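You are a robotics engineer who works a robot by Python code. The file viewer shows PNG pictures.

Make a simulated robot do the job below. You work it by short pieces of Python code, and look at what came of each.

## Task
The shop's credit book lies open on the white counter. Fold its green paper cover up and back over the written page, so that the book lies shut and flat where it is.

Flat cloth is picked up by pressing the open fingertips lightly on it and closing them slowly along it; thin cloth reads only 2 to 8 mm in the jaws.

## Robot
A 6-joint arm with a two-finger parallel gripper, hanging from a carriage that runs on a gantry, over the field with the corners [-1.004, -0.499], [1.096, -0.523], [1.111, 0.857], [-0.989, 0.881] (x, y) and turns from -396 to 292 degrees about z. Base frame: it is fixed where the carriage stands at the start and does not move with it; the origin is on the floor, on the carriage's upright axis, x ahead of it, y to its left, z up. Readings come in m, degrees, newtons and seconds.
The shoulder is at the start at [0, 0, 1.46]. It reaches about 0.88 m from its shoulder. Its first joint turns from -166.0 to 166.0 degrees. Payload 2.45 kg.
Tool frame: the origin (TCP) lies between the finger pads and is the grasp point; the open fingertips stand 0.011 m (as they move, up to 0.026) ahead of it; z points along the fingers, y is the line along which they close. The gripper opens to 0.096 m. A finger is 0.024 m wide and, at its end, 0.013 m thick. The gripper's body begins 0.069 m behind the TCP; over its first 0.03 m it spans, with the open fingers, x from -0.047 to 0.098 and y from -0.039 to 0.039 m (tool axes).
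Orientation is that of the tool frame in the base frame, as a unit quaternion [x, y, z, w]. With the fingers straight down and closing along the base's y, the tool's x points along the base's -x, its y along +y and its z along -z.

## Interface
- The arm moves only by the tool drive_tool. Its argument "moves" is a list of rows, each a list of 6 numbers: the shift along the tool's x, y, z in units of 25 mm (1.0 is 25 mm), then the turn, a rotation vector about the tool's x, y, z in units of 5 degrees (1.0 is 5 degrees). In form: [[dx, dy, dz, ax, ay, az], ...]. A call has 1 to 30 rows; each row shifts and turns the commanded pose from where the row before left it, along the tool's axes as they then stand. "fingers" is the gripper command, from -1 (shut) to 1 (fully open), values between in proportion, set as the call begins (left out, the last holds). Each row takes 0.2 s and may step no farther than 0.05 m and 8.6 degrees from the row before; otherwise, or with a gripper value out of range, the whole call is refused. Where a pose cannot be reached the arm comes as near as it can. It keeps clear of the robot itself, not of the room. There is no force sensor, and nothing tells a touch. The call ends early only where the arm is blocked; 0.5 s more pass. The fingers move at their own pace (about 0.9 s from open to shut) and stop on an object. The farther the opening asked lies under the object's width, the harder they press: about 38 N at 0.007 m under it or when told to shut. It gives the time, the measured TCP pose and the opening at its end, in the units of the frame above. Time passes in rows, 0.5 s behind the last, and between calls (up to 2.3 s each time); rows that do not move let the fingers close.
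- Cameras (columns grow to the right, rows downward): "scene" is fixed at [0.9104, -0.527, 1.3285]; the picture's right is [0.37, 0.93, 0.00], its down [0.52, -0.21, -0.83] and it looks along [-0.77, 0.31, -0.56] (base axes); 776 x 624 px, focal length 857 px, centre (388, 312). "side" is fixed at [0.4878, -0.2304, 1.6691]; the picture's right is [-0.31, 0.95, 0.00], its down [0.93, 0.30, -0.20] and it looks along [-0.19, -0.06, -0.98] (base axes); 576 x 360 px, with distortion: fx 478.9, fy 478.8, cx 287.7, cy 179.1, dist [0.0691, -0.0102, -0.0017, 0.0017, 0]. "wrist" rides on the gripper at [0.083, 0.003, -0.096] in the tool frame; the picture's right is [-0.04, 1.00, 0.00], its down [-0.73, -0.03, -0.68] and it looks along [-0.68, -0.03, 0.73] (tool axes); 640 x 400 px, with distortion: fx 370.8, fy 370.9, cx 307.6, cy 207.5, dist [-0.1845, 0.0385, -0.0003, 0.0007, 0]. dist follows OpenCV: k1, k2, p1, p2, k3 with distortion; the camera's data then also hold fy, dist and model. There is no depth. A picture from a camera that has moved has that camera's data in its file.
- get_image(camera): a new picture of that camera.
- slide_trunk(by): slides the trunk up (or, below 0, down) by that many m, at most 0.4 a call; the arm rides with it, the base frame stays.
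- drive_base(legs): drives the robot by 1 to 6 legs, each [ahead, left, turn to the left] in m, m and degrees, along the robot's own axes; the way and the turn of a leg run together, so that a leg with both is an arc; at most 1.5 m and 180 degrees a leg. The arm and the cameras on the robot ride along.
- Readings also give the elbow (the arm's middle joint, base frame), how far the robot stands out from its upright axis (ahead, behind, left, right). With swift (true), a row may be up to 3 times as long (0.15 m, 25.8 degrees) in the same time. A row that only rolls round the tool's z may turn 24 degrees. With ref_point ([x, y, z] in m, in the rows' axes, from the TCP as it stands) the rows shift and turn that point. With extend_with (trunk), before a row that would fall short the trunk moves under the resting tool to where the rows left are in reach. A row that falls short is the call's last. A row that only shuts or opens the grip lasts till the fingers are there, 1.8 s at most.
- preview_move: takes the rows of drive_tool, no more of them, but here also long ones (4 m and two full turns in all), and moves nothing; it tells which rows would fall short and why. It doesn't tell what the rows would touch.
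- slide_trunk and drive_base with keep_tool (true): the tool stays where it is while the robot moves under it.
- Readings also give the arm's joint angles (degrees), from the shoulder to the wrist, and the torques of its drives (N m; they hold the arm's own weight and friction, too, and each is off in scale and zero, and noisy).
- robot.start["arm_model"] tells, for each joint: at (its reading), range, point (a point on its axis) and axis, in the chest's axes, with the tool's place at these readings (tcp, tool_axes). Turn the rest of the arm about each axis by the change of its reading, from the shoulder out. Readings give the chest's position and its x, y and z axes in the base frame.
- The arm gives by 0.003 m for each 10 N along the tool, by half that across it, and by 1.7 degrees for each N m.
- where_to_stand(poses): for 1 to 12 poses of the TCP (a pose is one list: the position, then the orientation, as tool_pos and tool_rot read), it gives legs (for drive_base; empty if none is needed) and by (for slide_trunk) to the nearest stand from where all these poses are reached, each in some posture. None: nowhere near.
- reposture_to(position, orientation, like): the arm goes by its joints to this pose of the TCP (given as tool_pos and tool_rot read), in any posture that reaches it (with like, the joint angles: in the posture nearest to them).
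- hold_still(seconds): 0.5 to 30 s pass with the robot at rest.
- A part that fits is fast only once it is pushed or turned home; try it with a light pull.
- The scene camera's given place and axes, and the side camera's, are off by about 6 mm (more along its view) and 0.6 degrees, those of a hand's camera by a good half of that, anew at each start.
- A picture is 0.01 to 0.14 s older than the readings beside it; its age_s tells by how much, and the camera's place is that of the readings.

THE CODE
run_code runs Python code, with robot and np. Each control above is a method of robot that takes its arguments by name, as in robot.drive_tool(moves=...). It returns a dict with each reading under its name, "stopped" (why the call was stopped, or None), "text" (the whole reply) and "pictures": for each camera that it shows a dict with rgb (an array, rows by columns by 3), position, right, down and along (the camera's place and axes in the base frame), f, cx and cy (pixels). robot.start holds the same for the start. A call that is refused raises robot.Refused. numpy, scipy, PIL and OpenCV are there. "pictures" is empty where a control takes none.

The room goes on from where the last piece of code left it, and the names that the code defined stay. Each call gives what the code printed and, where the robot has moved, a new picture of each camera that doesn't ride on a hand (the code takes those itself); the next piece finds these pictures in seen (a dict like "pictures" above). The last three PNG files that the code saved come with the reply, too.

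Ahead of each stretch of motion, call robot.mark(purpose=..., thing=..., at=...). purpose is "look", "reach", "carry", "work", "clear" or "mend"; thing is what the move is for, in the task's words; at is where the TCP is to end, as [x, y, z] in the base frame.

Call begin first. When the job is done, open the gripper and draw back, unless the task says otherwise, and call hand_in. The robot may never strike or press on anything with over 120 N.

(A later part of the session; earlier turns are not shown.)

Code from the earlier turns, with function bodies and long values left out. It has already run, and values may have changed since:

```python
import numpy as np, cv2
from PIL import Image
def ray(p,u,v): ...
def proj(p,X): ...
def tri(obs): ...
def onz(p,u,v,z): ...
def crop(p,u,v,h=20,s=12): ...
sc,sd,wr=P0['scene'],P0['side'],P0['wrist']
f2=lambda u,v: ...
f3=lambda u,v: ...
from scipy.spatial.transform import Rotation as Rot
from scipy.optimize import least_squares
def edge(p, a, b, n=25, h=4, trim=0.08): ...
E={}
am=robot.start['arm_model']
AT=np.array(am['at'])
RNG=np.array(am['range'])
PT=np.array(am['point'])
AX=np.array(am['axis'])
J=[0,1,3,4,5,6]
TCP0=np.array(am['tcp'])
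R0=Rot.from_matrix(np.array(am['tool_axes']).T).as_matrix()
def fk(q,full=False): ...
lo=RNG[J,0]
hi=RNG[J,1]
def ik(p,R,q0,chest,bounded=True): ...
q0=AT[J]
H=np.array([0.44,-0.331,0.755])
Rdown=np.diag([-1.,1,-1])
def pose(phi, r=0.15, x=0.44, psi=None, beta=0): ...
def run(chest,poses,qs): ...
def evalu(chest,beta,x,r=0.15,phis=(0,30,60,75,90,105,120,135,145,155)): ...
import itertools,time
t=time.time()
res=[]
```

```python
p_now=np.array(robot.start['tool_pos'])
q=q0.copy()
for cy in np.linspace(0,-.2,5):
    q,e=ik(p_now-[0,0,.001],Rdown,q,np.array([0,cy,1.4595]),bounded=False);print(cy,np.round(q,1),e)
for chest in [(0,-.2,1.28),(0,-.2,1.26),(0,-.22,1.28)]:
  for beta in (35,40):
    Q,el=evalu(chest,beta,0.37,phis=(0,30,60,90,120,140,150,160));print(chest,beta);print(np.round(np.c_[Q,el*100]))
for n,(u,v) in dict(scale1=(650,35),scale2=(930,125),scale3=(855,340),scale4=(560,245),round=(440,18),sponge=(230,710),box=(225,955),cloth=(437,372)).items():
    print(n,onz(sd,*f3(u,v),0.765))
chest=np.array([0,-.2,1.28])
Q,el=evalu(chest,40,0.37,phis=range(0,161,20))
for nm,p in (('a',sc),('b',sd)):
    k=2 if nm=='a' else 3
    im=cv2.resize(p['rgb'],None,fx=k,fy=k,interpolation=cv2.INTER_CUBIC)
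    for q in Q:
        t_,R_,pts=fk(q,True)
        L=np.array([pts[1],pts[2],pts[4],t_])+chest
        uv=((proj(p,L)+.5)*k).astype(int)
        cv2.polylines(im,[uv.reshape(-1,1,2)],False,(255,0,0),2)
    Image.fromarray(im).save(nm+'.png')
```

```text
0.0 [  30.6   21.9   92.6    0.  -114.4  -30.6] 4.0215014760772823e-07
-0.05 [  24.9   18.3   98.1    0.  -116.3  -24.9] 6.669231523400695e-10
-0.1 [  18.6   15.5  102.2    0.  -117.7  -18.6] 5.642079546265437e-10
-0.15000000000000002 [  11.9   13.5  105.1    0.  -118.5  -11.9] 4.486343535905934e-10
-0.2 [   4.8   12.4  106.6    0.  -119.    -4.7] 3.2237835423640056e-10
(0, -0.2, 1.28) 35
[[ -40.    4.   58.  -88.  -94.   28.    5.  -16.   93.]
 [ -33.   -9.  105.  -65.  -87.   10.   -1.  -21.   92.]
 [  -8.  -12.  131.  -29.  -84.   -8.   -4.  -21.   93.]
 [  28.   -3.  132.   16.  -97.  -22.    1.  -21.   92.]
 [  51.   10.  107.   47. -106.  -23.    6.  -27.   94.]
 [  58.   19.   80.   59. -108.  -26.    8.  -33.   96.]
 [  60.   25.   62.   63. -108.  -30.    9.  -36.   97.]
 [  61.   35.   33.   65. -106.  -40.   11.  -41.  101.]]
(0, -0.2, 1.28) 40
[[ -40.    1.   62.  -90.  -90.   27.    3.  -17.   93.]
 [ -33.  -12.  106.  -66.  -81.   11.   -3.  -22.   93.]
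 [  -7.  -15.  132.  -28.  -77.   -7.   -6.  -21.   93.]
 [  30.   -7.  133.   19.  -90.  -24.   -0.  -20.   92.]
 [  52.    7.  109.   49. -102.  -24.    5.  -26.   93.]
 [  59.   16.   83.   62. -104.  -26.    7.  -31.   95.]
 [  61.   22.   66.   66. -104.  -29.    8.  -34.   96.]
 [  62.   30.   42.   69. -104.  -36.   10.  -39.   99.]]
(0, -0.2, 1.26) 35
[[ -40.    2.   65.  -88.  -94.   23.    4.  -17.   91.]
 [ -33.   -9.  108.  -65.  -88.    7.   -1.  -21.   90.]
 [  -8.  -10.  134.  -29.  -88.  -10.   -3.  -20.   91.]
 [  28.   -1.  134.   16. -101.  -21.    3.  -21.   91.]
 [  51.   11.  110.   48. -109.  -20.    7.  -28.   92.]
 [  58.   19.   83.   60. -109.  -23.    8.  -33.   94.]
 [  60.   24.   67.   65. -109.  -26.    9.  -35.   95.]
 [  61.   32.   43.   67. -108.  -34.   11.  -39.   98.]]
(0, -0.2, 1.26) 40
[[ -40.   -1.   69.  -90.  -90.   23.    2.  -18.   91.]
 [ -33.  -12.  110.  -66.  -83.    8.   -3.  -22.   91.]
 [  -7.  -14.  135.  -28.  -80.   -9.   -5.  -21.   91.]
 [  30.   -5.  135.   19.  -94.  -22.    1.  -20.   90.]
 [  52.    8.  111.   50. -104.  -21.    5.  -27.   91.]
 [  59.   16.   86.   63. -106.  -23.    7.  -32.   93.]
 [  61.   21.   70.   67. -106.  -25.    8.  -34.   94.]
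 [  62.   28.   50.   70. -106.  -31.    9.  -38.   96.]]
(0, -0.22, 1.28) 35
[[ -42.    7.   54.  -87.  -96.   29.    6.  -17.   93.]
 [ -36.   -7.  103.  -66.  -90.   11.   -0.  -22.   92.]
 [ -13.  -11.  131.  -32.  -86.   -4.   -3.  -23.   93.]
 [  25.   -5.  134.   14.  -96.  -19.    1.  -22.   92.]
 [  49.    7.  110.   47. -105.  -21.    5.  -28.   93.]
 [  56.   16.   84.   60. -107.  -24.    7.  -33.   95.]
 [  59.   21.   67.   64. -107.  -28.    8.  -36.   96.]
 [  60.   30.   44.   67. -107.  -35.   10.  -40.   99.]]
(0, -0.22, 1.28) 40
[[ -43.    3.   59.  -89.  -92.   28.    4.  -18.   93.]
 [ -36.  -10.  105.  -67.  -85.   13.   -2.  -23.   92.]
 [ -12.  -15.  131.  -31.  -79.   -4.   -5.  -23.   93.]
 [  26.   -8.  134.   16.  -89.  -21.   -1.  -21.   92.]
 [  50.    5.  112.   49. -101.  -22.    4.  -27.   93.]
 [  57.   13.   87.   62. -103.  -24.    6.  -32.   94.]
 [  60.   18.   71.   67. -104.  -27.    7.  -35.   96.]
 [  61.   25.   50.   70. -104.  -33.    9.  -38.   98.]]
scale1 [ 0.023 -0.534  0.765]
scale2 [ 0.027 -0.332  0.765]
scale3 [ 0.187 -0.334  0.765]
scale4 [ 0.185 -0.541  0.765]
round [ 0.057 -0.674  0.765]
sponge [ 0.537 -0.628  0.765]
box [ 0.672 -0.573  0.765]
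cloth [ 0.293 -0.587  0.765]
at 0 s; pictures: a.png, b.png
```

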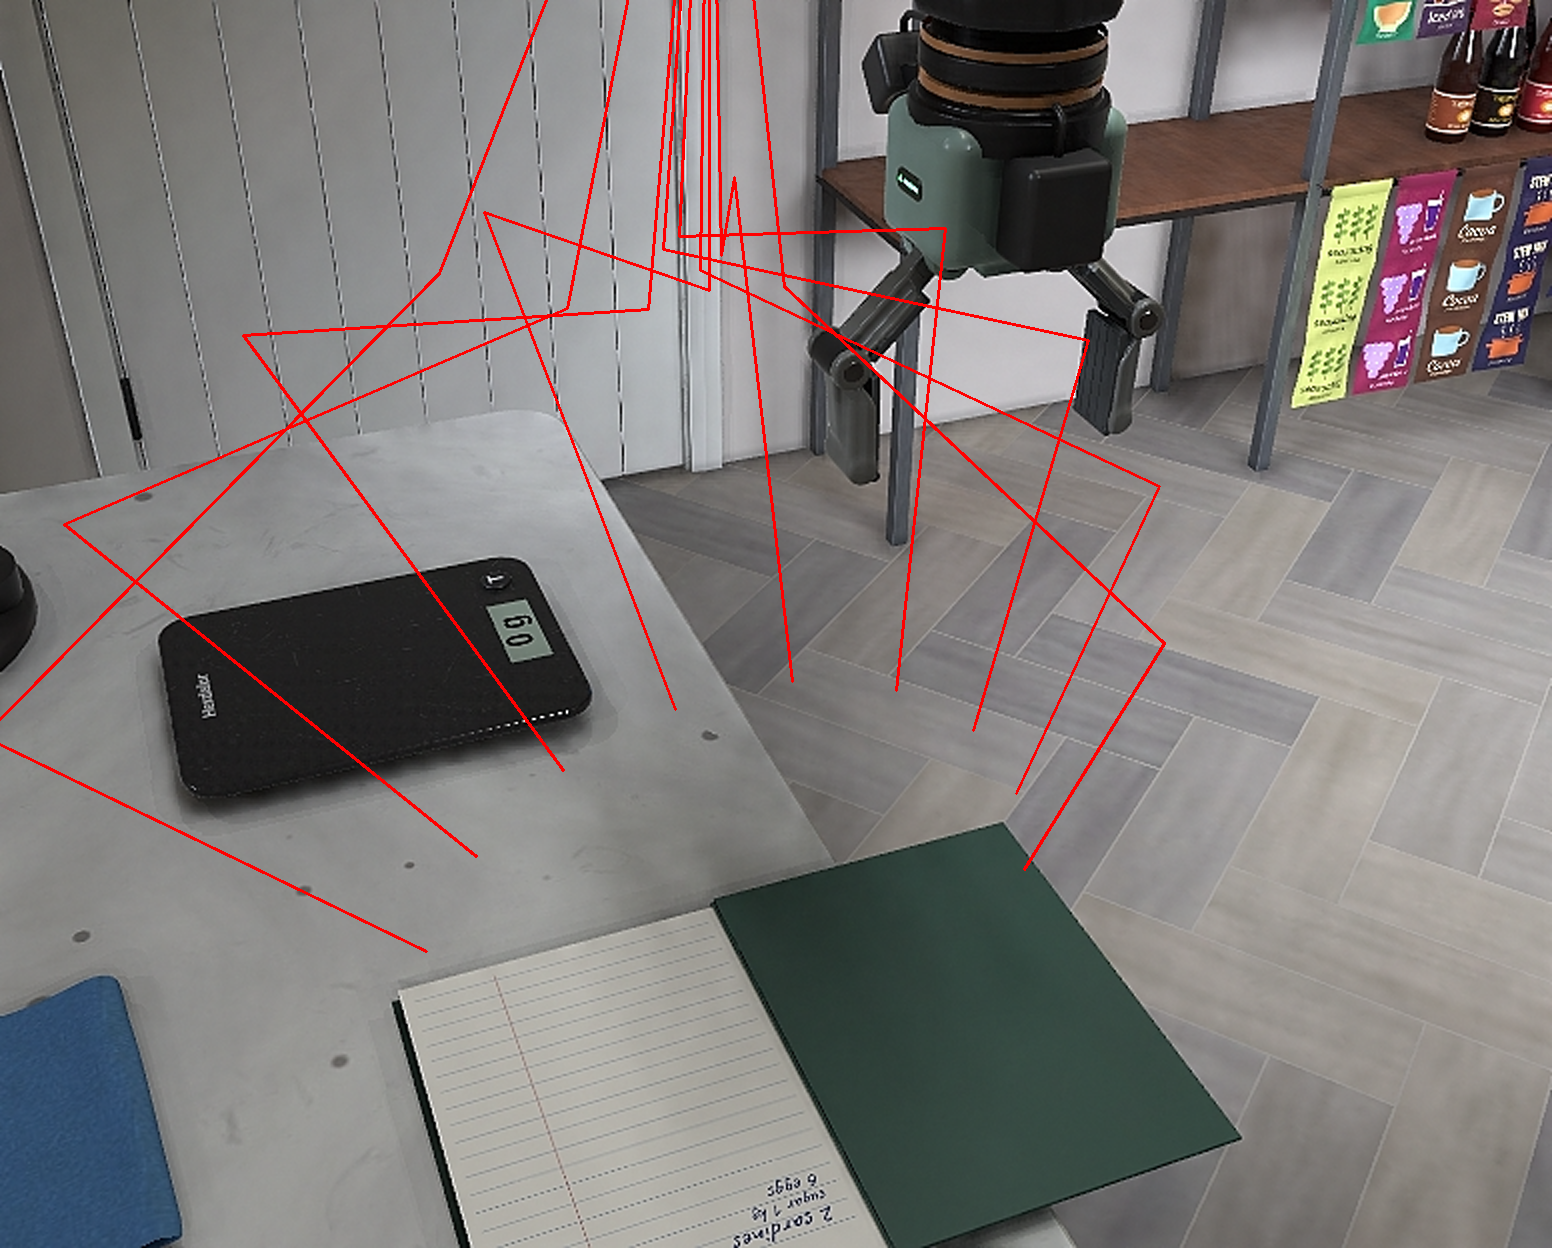

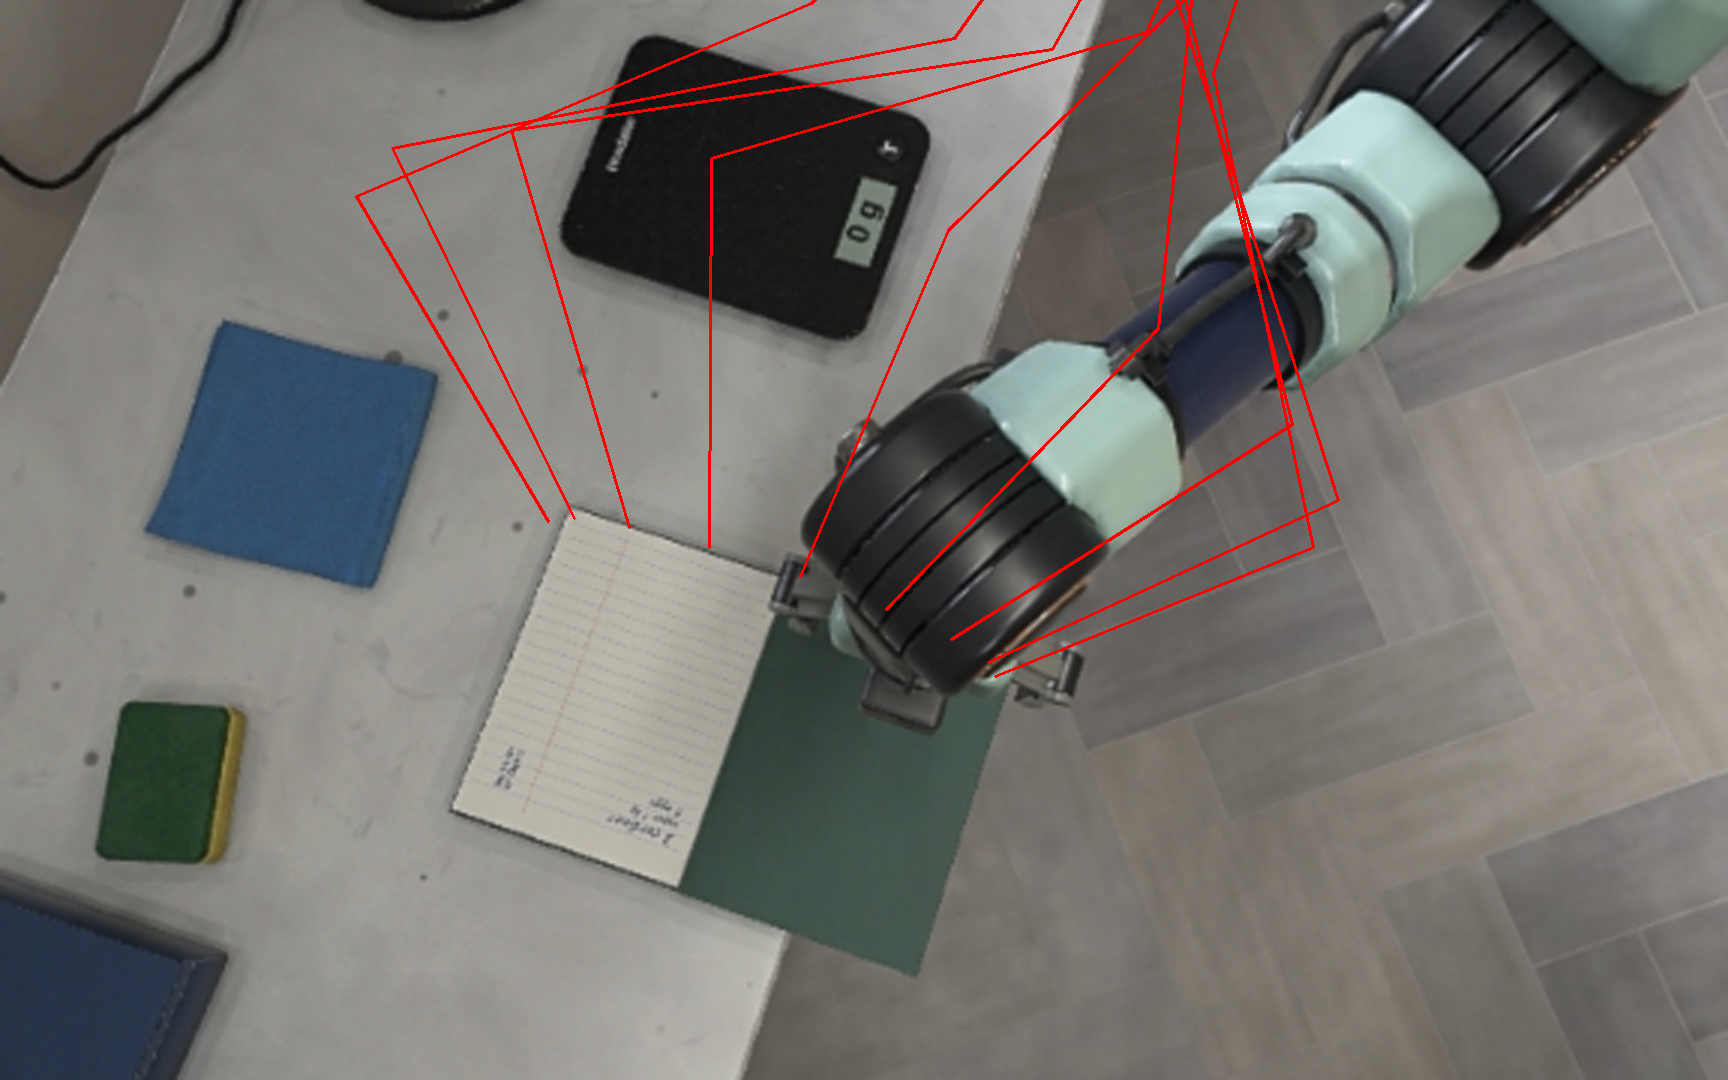

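```python
YAW=-0.7
Rz=Rot.from_euler('z',YAW,degrees=True).as_matrix()
BETA=36
def cur(r): return np.array(r['tool_pos'],float),Rot.from_quat(r['tool_rot']).as_matrix()
def rows_of(start,poses):
    p,R=start;out=[]
    for p2,R2 in poses:
        out.append([float(v) for v in np.r_[R.T@(p2-p)/0.025,np.degrees(Rot.from_matrix(R.T@R2).as_rotvec())/5]]);p,R=p2,R2
    return out
def ease(n,ramp=3):
    w=np.minimum(1,np.minimum(np.arange(1,n+1),np.arange(n,0,-1))/(ramp+.0));return np.cumsum(w)/w.sum()
def slerp(Ra,Rb,s): return Ra@Rot.from_rotvec(s*Rot.from_matrix(Ra.T@Rb).as_rotvec()).as_matrix()
def line(a,b,n,ramp=3): return [(a[0]+s*(b[0]-a[0]),slerp(a[1],b[1],s)) for s in ease(n,ramp)]
Rg=Rz@pose(0,beta=BETA)[1]
pg=np.array([0.39,-0.181,0.755])
ppre=pg-0.06*Rg[:,2]
last=robot.start
tgt=(ppre+[0,0,0.19],Rg)
path=line(cur(last),tgt,15)
rows=rows_of(cur(last),path)
print(ppre,np.abs(np.array(rows)).max(0),max(np.linalg.norm(r[3:])*5 for r in rows))
Q,e=run(np.array([0,0,1.4595]),path,q0);print(np.round(Q),e)
q=Q[-1]
for s_ in np.linspace(0,1,5):
    q,e=ik(*tgt,q,np.array([0.02*s_,-.21*s_,1.4595]));print(np.round(q),round(e,5))
print(robot.preview_move(moves=rows)['text'])
```

```text
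[ 0.355 -0.132  0.755] [0.114 0.392 0.266 1.335 0.426 0.425] 7.320786689923599
[[  30.   20.   95.   -2. -113.  -31.]
 [  28.   17.   98.   -5. -110.  -32.]
 [  24.   13.  102.  -10. -105.  -32.]
 [  21.    9.  106.  -16. -100.  -32.]
 [  17.    4.  108.  -22.  -93.  -31.]
 [  13.    0.  109.  -28.  -87.  -28.]
 [   9.   -3.  108.  -34.  -81.  -24.]
 [   5.   -6.  107.  -42.  -75.  -19.]
 [   1.   -9.  104.  -51.  -70.  -13.]
 [  -2.  -11.  101.  -60.  -67.   -6.]
 [  -5.  -12.   96.  -70.  -65.    2.]
 [  -8.  -12.   90.  -80.  -65.   11.]
 [ -11.  -12.   84.  -91.  -66.   19.]
 [ -12.  -11.   79.  -97.  -68.   24.]
 [ -12.  -11.   76. -100.  -69.   27.]] 1.6183352382745323e-08
[ -12.  -11.   76. -100.  -69.   27.] 0.0
[-24.  -9.  74. -95. -80.  25.] 0.0
[-35.  -5.  71. -90. -90.  24.] 0.0
[-44.  -0.  65. -86. -98.  25.] 0.0
[ -51.    6.   58.  -83. -104.   27.] 0.0
every row is in reach
at 0 s; pictures: scene, side
```

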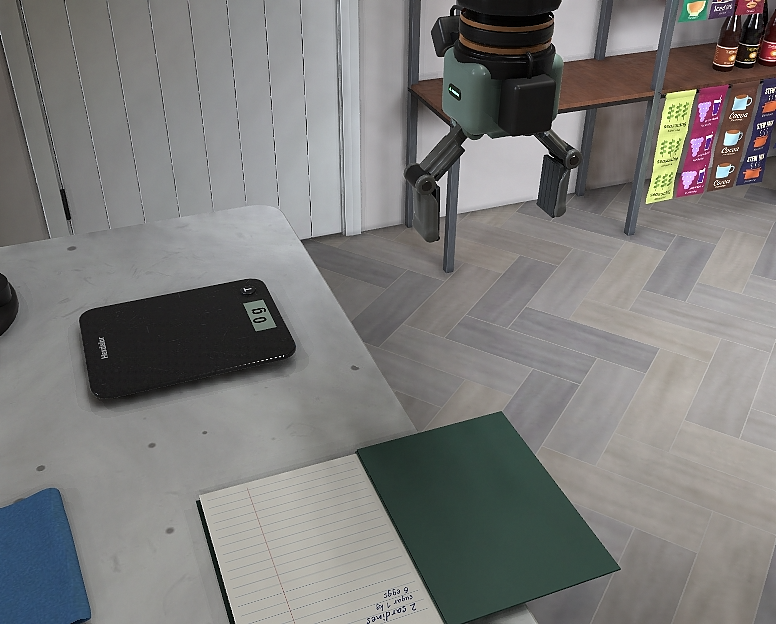

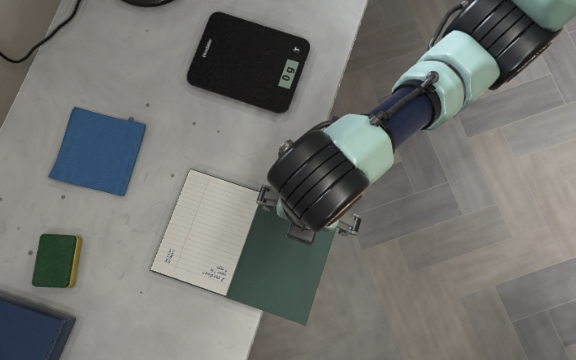

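```python
robot.mark(purpose='reach',thing="the credit book's green cover",at=[float(v) for v in pg])
last=robot.drive_tool(moves=rows,fingers=-0.1)
print(last['text']);print(tgt[0],Rot.from_matrix(cur(last)[1].T@Rg).as_rotvec(degrees=True))
S1=last
w1=robot.get_image(camera='wrist')['pictures']['wrist']
Image.fromarray(w1['rgb']).resize((1280,800),Image.LANCZOS).save('wrist1.png')
```

```text
clock: 3.4
tool_pos: [0.356, -0.1313, 0.9441]
tool_rot: [0.216, -0.673, 0.674, -0.215]
width: 0.0428
joint angles: [-12.3, -10.4, 0.0, 75.6, -100.1, -69.1, 26.6]
joint torques: [-0.21, 4.68, -0.63, 9.75, -1.64, -0.65, -0.03]
elbow: [-0.0272, -0.0068, 1.1034]
joints allow a turn about the tool's z of: [140.0, -200.0]
trunk travel left (down, up): [-0.493, 0.109]
robot x, y, heading: [-0.0002, -0.001, 0.2]
stands out: [0.38, 0.1, 0.109, 0.159]
chest position: [-0.0, -0.0008, 1.4595]
chest axes: [[1.0, 0.0, -0.0001], [0.0, 1.0, 0.0], [0.0001, 0.0, 1.0]]
[ 0.355 -0.132  0.945] [-0.053  0.186  0.102]
at 3 s; pictures: scene, side, wrist1.png
```

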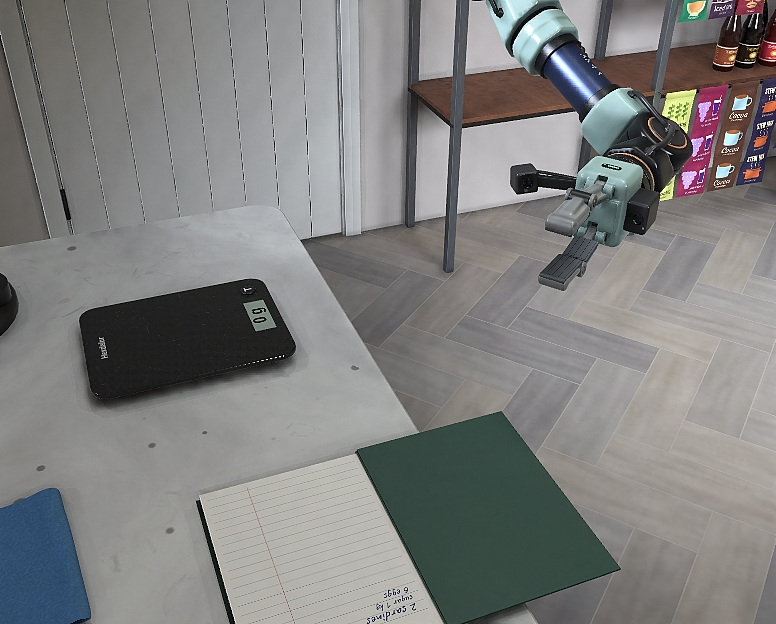

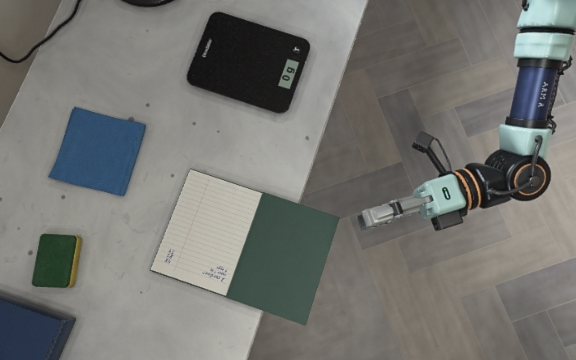

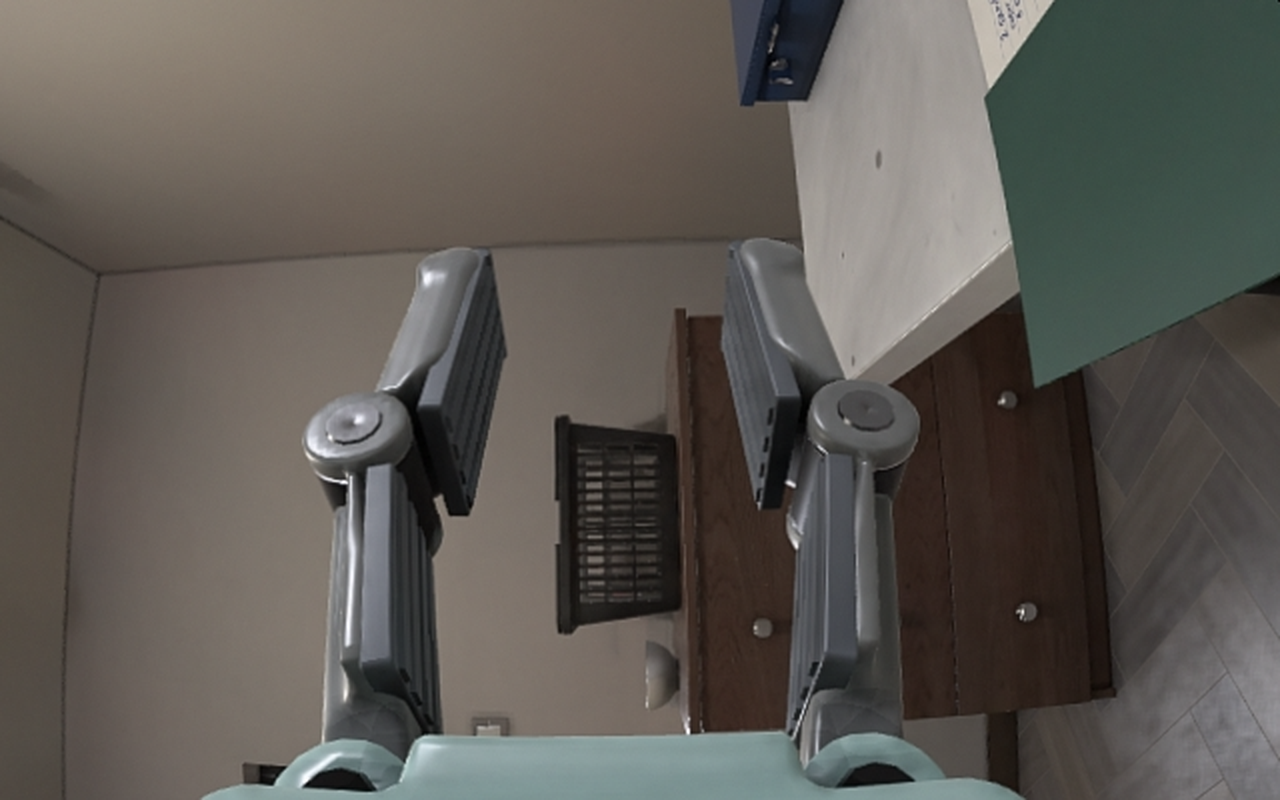

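```python
print(tri([(wr,*f2(723,295)),(w1,*f2(1035,388))]),tri([(wr,*f2(454,301)),(w1,*f2(985,97))]))
print('counter spots',tri([(wr,*f2(405,503)),(w1,*f2(878,159))]),tri([(wr,*f2(583,591)),(w1,*f2(853,361))]))
SC1=seen['scene'];SD1=seen['side']
for nm,p,k in (('a',SC1,8),('b',SD1,8)):
    pt,Rt=cur(S1);hw=S1['width']/2
    pts=np.array([pt+Rt@np.array([x,y,z]) for x in(-.012,.012) for y in(-hw,hw) for z in (0.023,)]+[pt+Rt@np.array([.083,.003,-.096])])
    uv=proj(p,pts);c=uv.mean(0).astype(int)
    x0,y0=c[0]-70,c[1]-70
    im=cv2.resize(p['rgb'][y0:y0+140,x0:x0+140],None,fx=k,fy=k,interpolation=cv2.INTER_CUBIC)
    for u,v in uv: cv2.circle(im,(int((u-x0+.5)*k),int((v-y0+.5)*k)),4,(255,0,0),-1)
    Image.fromarray(im).save(nm+'.png');print(x0,y0)
```

```text
(array([ 0.551, -0.175,  0.752]), [0.0014, 0.0014]) (array([ 0.55 , -0.332,  0.751]), [0.0016, 0.0016])
counter spots (array([ 0.742, -0.409,  0.741]), [0.0021, 0.0021]) (array([ 0.864, -0.278,  0.742]), [0.0022, 0.0022])
484 178
303 133
at 3 s; pictures: a.png, b.png
```

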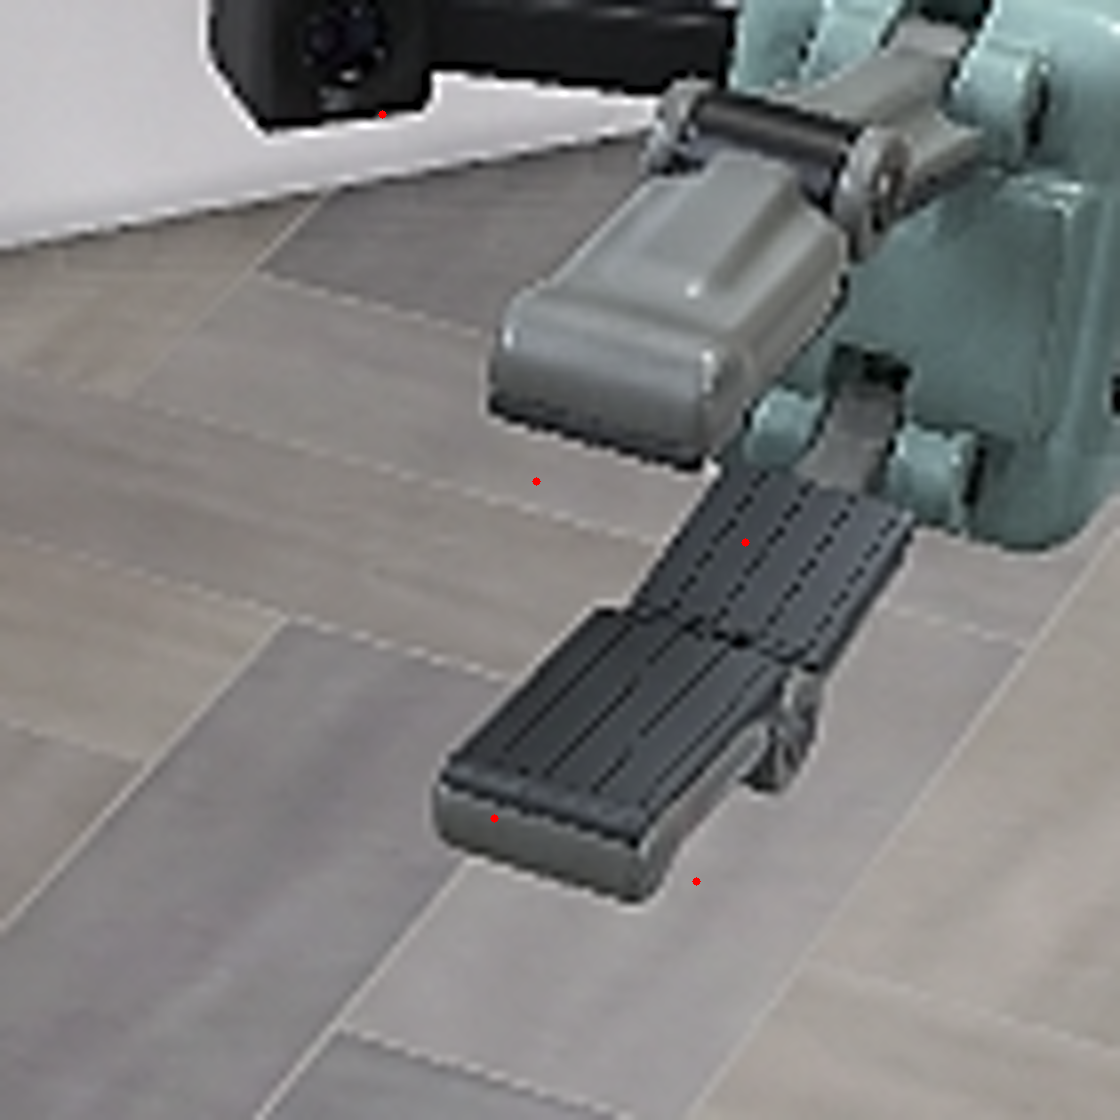

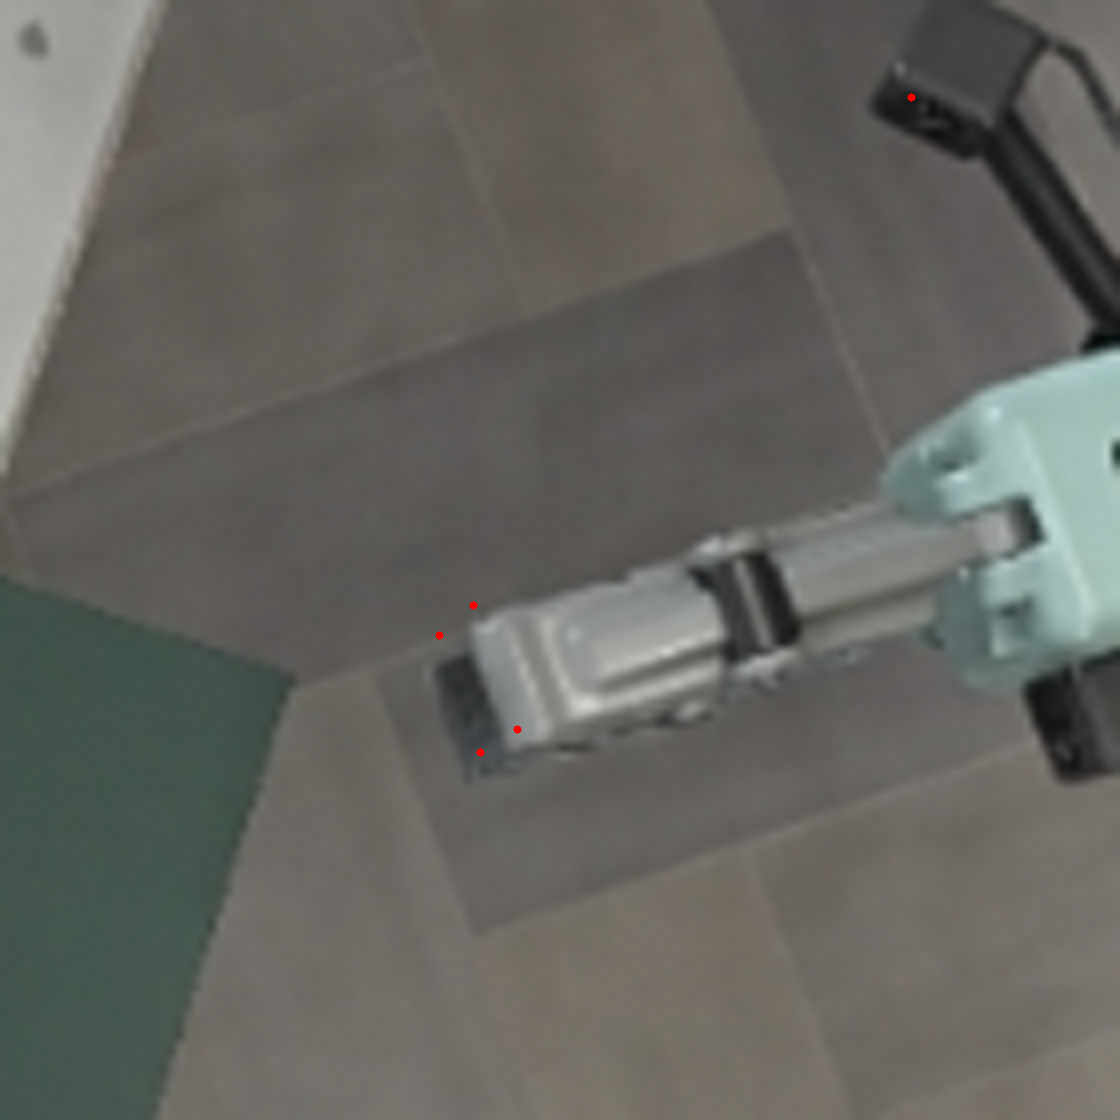

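```python
robot.mark(purpose='reach',thing="the credit book's green cover",at=[0.39,-0.181,0.752])
last=robot.drive_base(legs=[[0.02,-0.21,0]],keep_tool=True)
print(last['text'])
p_,R_=cur(last)
ok=last['stopped'] is None and np.linalg.norm(p_-cur(S1)[0])<0.012 and p_[1]>-0.139
if ok:
    last=robot.slide_trunk(by=float(0.752-p_[2]))
    print(last['text'])
    S2=last
    w2=robot.get_image(camera='wrist')['pictures']['wrist']
    Image.fromarray(w2['rgb']).resize((1280,800),Image.LANCZOS).save('wrist2.png')
```

```text
clock: 8.2
tool_pos: [0.3568, -0.1296, 0.944]
tool_rot: [-0.217, 0.674, -0.673, 0.216]
width: 0.0428
joint angles: [-51.3, 6.4, 0.0, 57.4, -82.7, -104.2, 27.2]
joint torques: [-1.0, 8.7, -0.8, 7.59, -1.56, -0.72, -0.01]
elbow: [0.0677, -0.1522, 1.1118]
trunk travel left (down, up): [-0.493, 0.109]
robot x, y, heading: [0.0202, -0.2057, 0.3]
stands out: [0.36, 0.097, 0.319, 0.13]
chest position: [0.0195, -0.2099, 1.4595]
chest axes: [[1.0, 0.0043, 0.0], [-0.0043, 1.0, 0.0], [0.0, 0.0, 1.0]]
clock: 11.0
tool_pos: [0.3571, -0.1295, 0.7526]
tool_rot: [-0.217, 0.674, -0.673, 0.216]
width: 0.0428
joint angles: [-51.3, 6.4, 0.0, 57.3, -82.7, -104.2, 27.3]
joint torques: [-0.42, 8.17, -0.62, 7.83, -1.51, -0.66, 0.02]
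elbow: [0.0679, -0.1503, 0.9216]
trunk travel left (down, up): [-0.301, 0.301]
robot x, y, heading: [0.0202, -0.2058, 0.3]
stands out: [0.36, 0.097, 0.319, 0.13]
chest position: [0.0207, -0.2092, 1.2684]
chest axes: [[1.0, 0.0043, 0.0001], [-0.0043, 1.0, 0.0001], [-0.0001, -0.0001, 1.0]]
at 11 s; pictures: scene, side, wrist2.png
```

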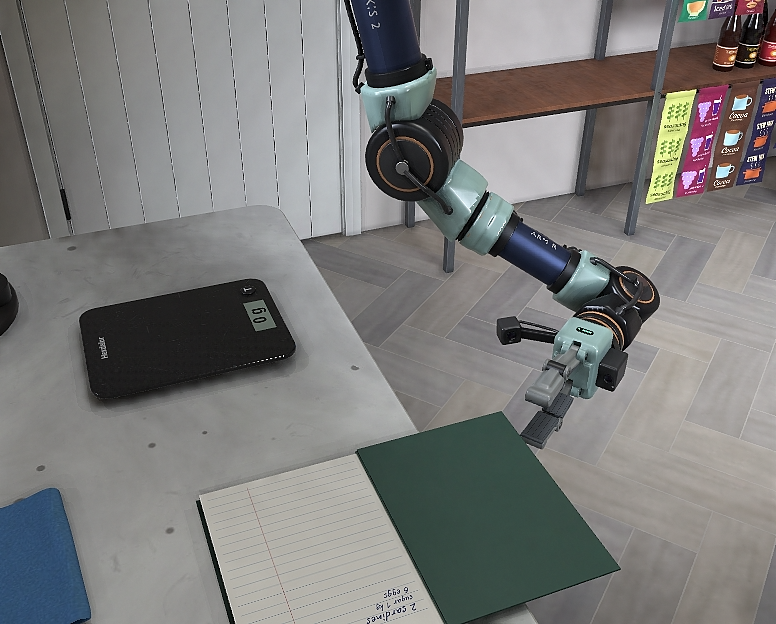

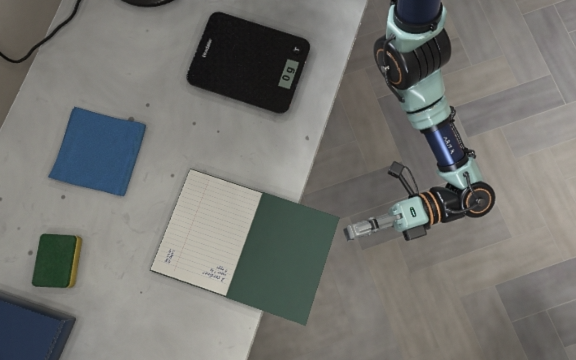

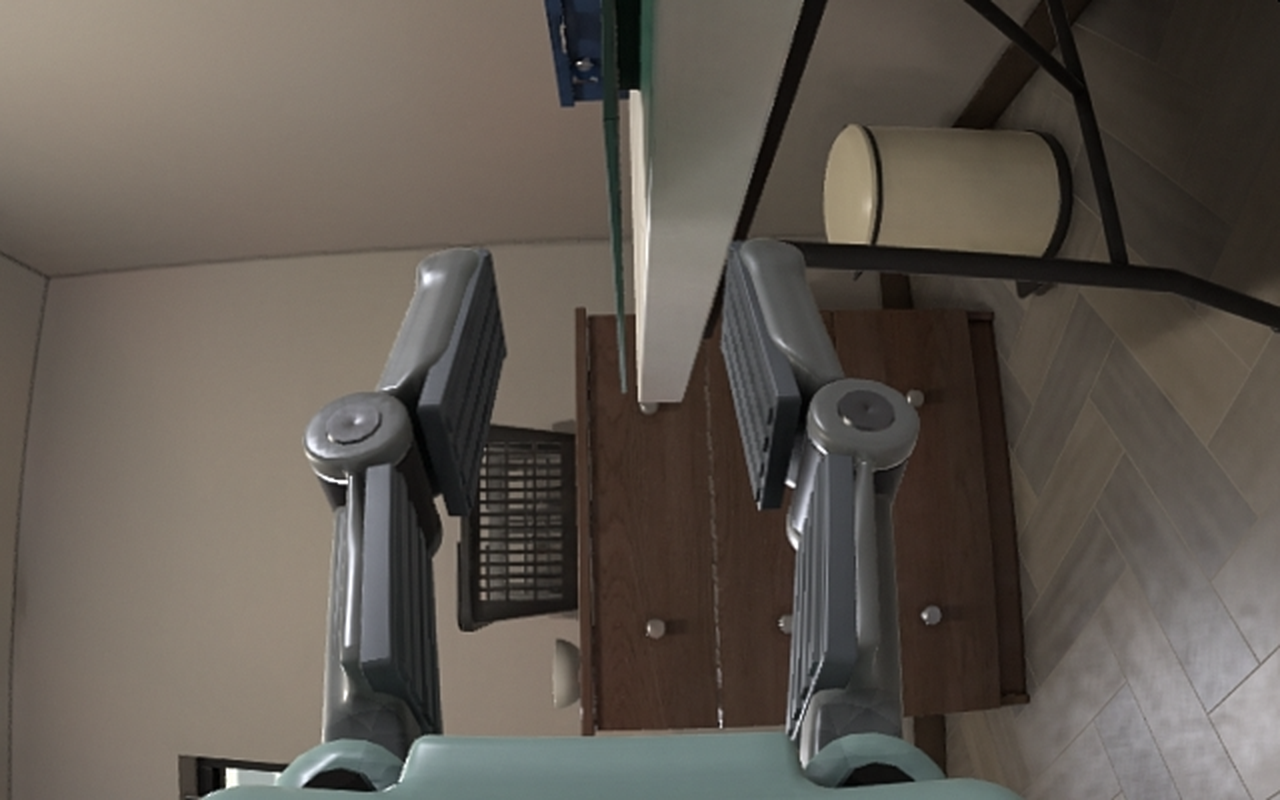

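```python
SC2=seen['scene'];SD2=seen['side']
print(w2['position'],w2['right'],w2['down'],w2['along'])
Image.fromarray(w2['rgb']).crop((230,0,400,220)).resize((170*6,220*6),Image.BICUBIC).save('c.png')
for nm,p,k in (('a',SC2,10),('b',SD2,10)):
    pt,Rt=cur(S2);hw=S2['width']/2
    pts=np.array([pt+Rt@np.array([x,y,z]) for x in(-.012,.012) for y in(-hw,hw) for z in (0.023,)]+[pt+Rt@np.array([.083,.003,-.096])])
    uv=proj(p,pts);c=uv.mean(0).astype(int)
    x0,y0=c[0]-50,c[1]-(85 if nm=='a' else 65)
    im=cv2.resize(p['rgb'][y0:y0+120,x0:x0+100],None,fx=k,fy=k,interpolation=cv2.INTER_CUBIC)
    for u,v in uv: cv2.circle(im,(int((u-x0+.5)*k),int((v-y0+.5)*k)),4,(255,0,0),-1)
    Image.fromarray(im).save(nm+'.png');print(x0,y0)
```

```text
[ 0.232 -0.099  0.749] [ 0.031  0.025 -0.999] [0.201 0.979 0.031] [ 0.979 -0.202  0.025]
486 326
306 153
at 11 s; pictures: c.png, a.png, b.png
```

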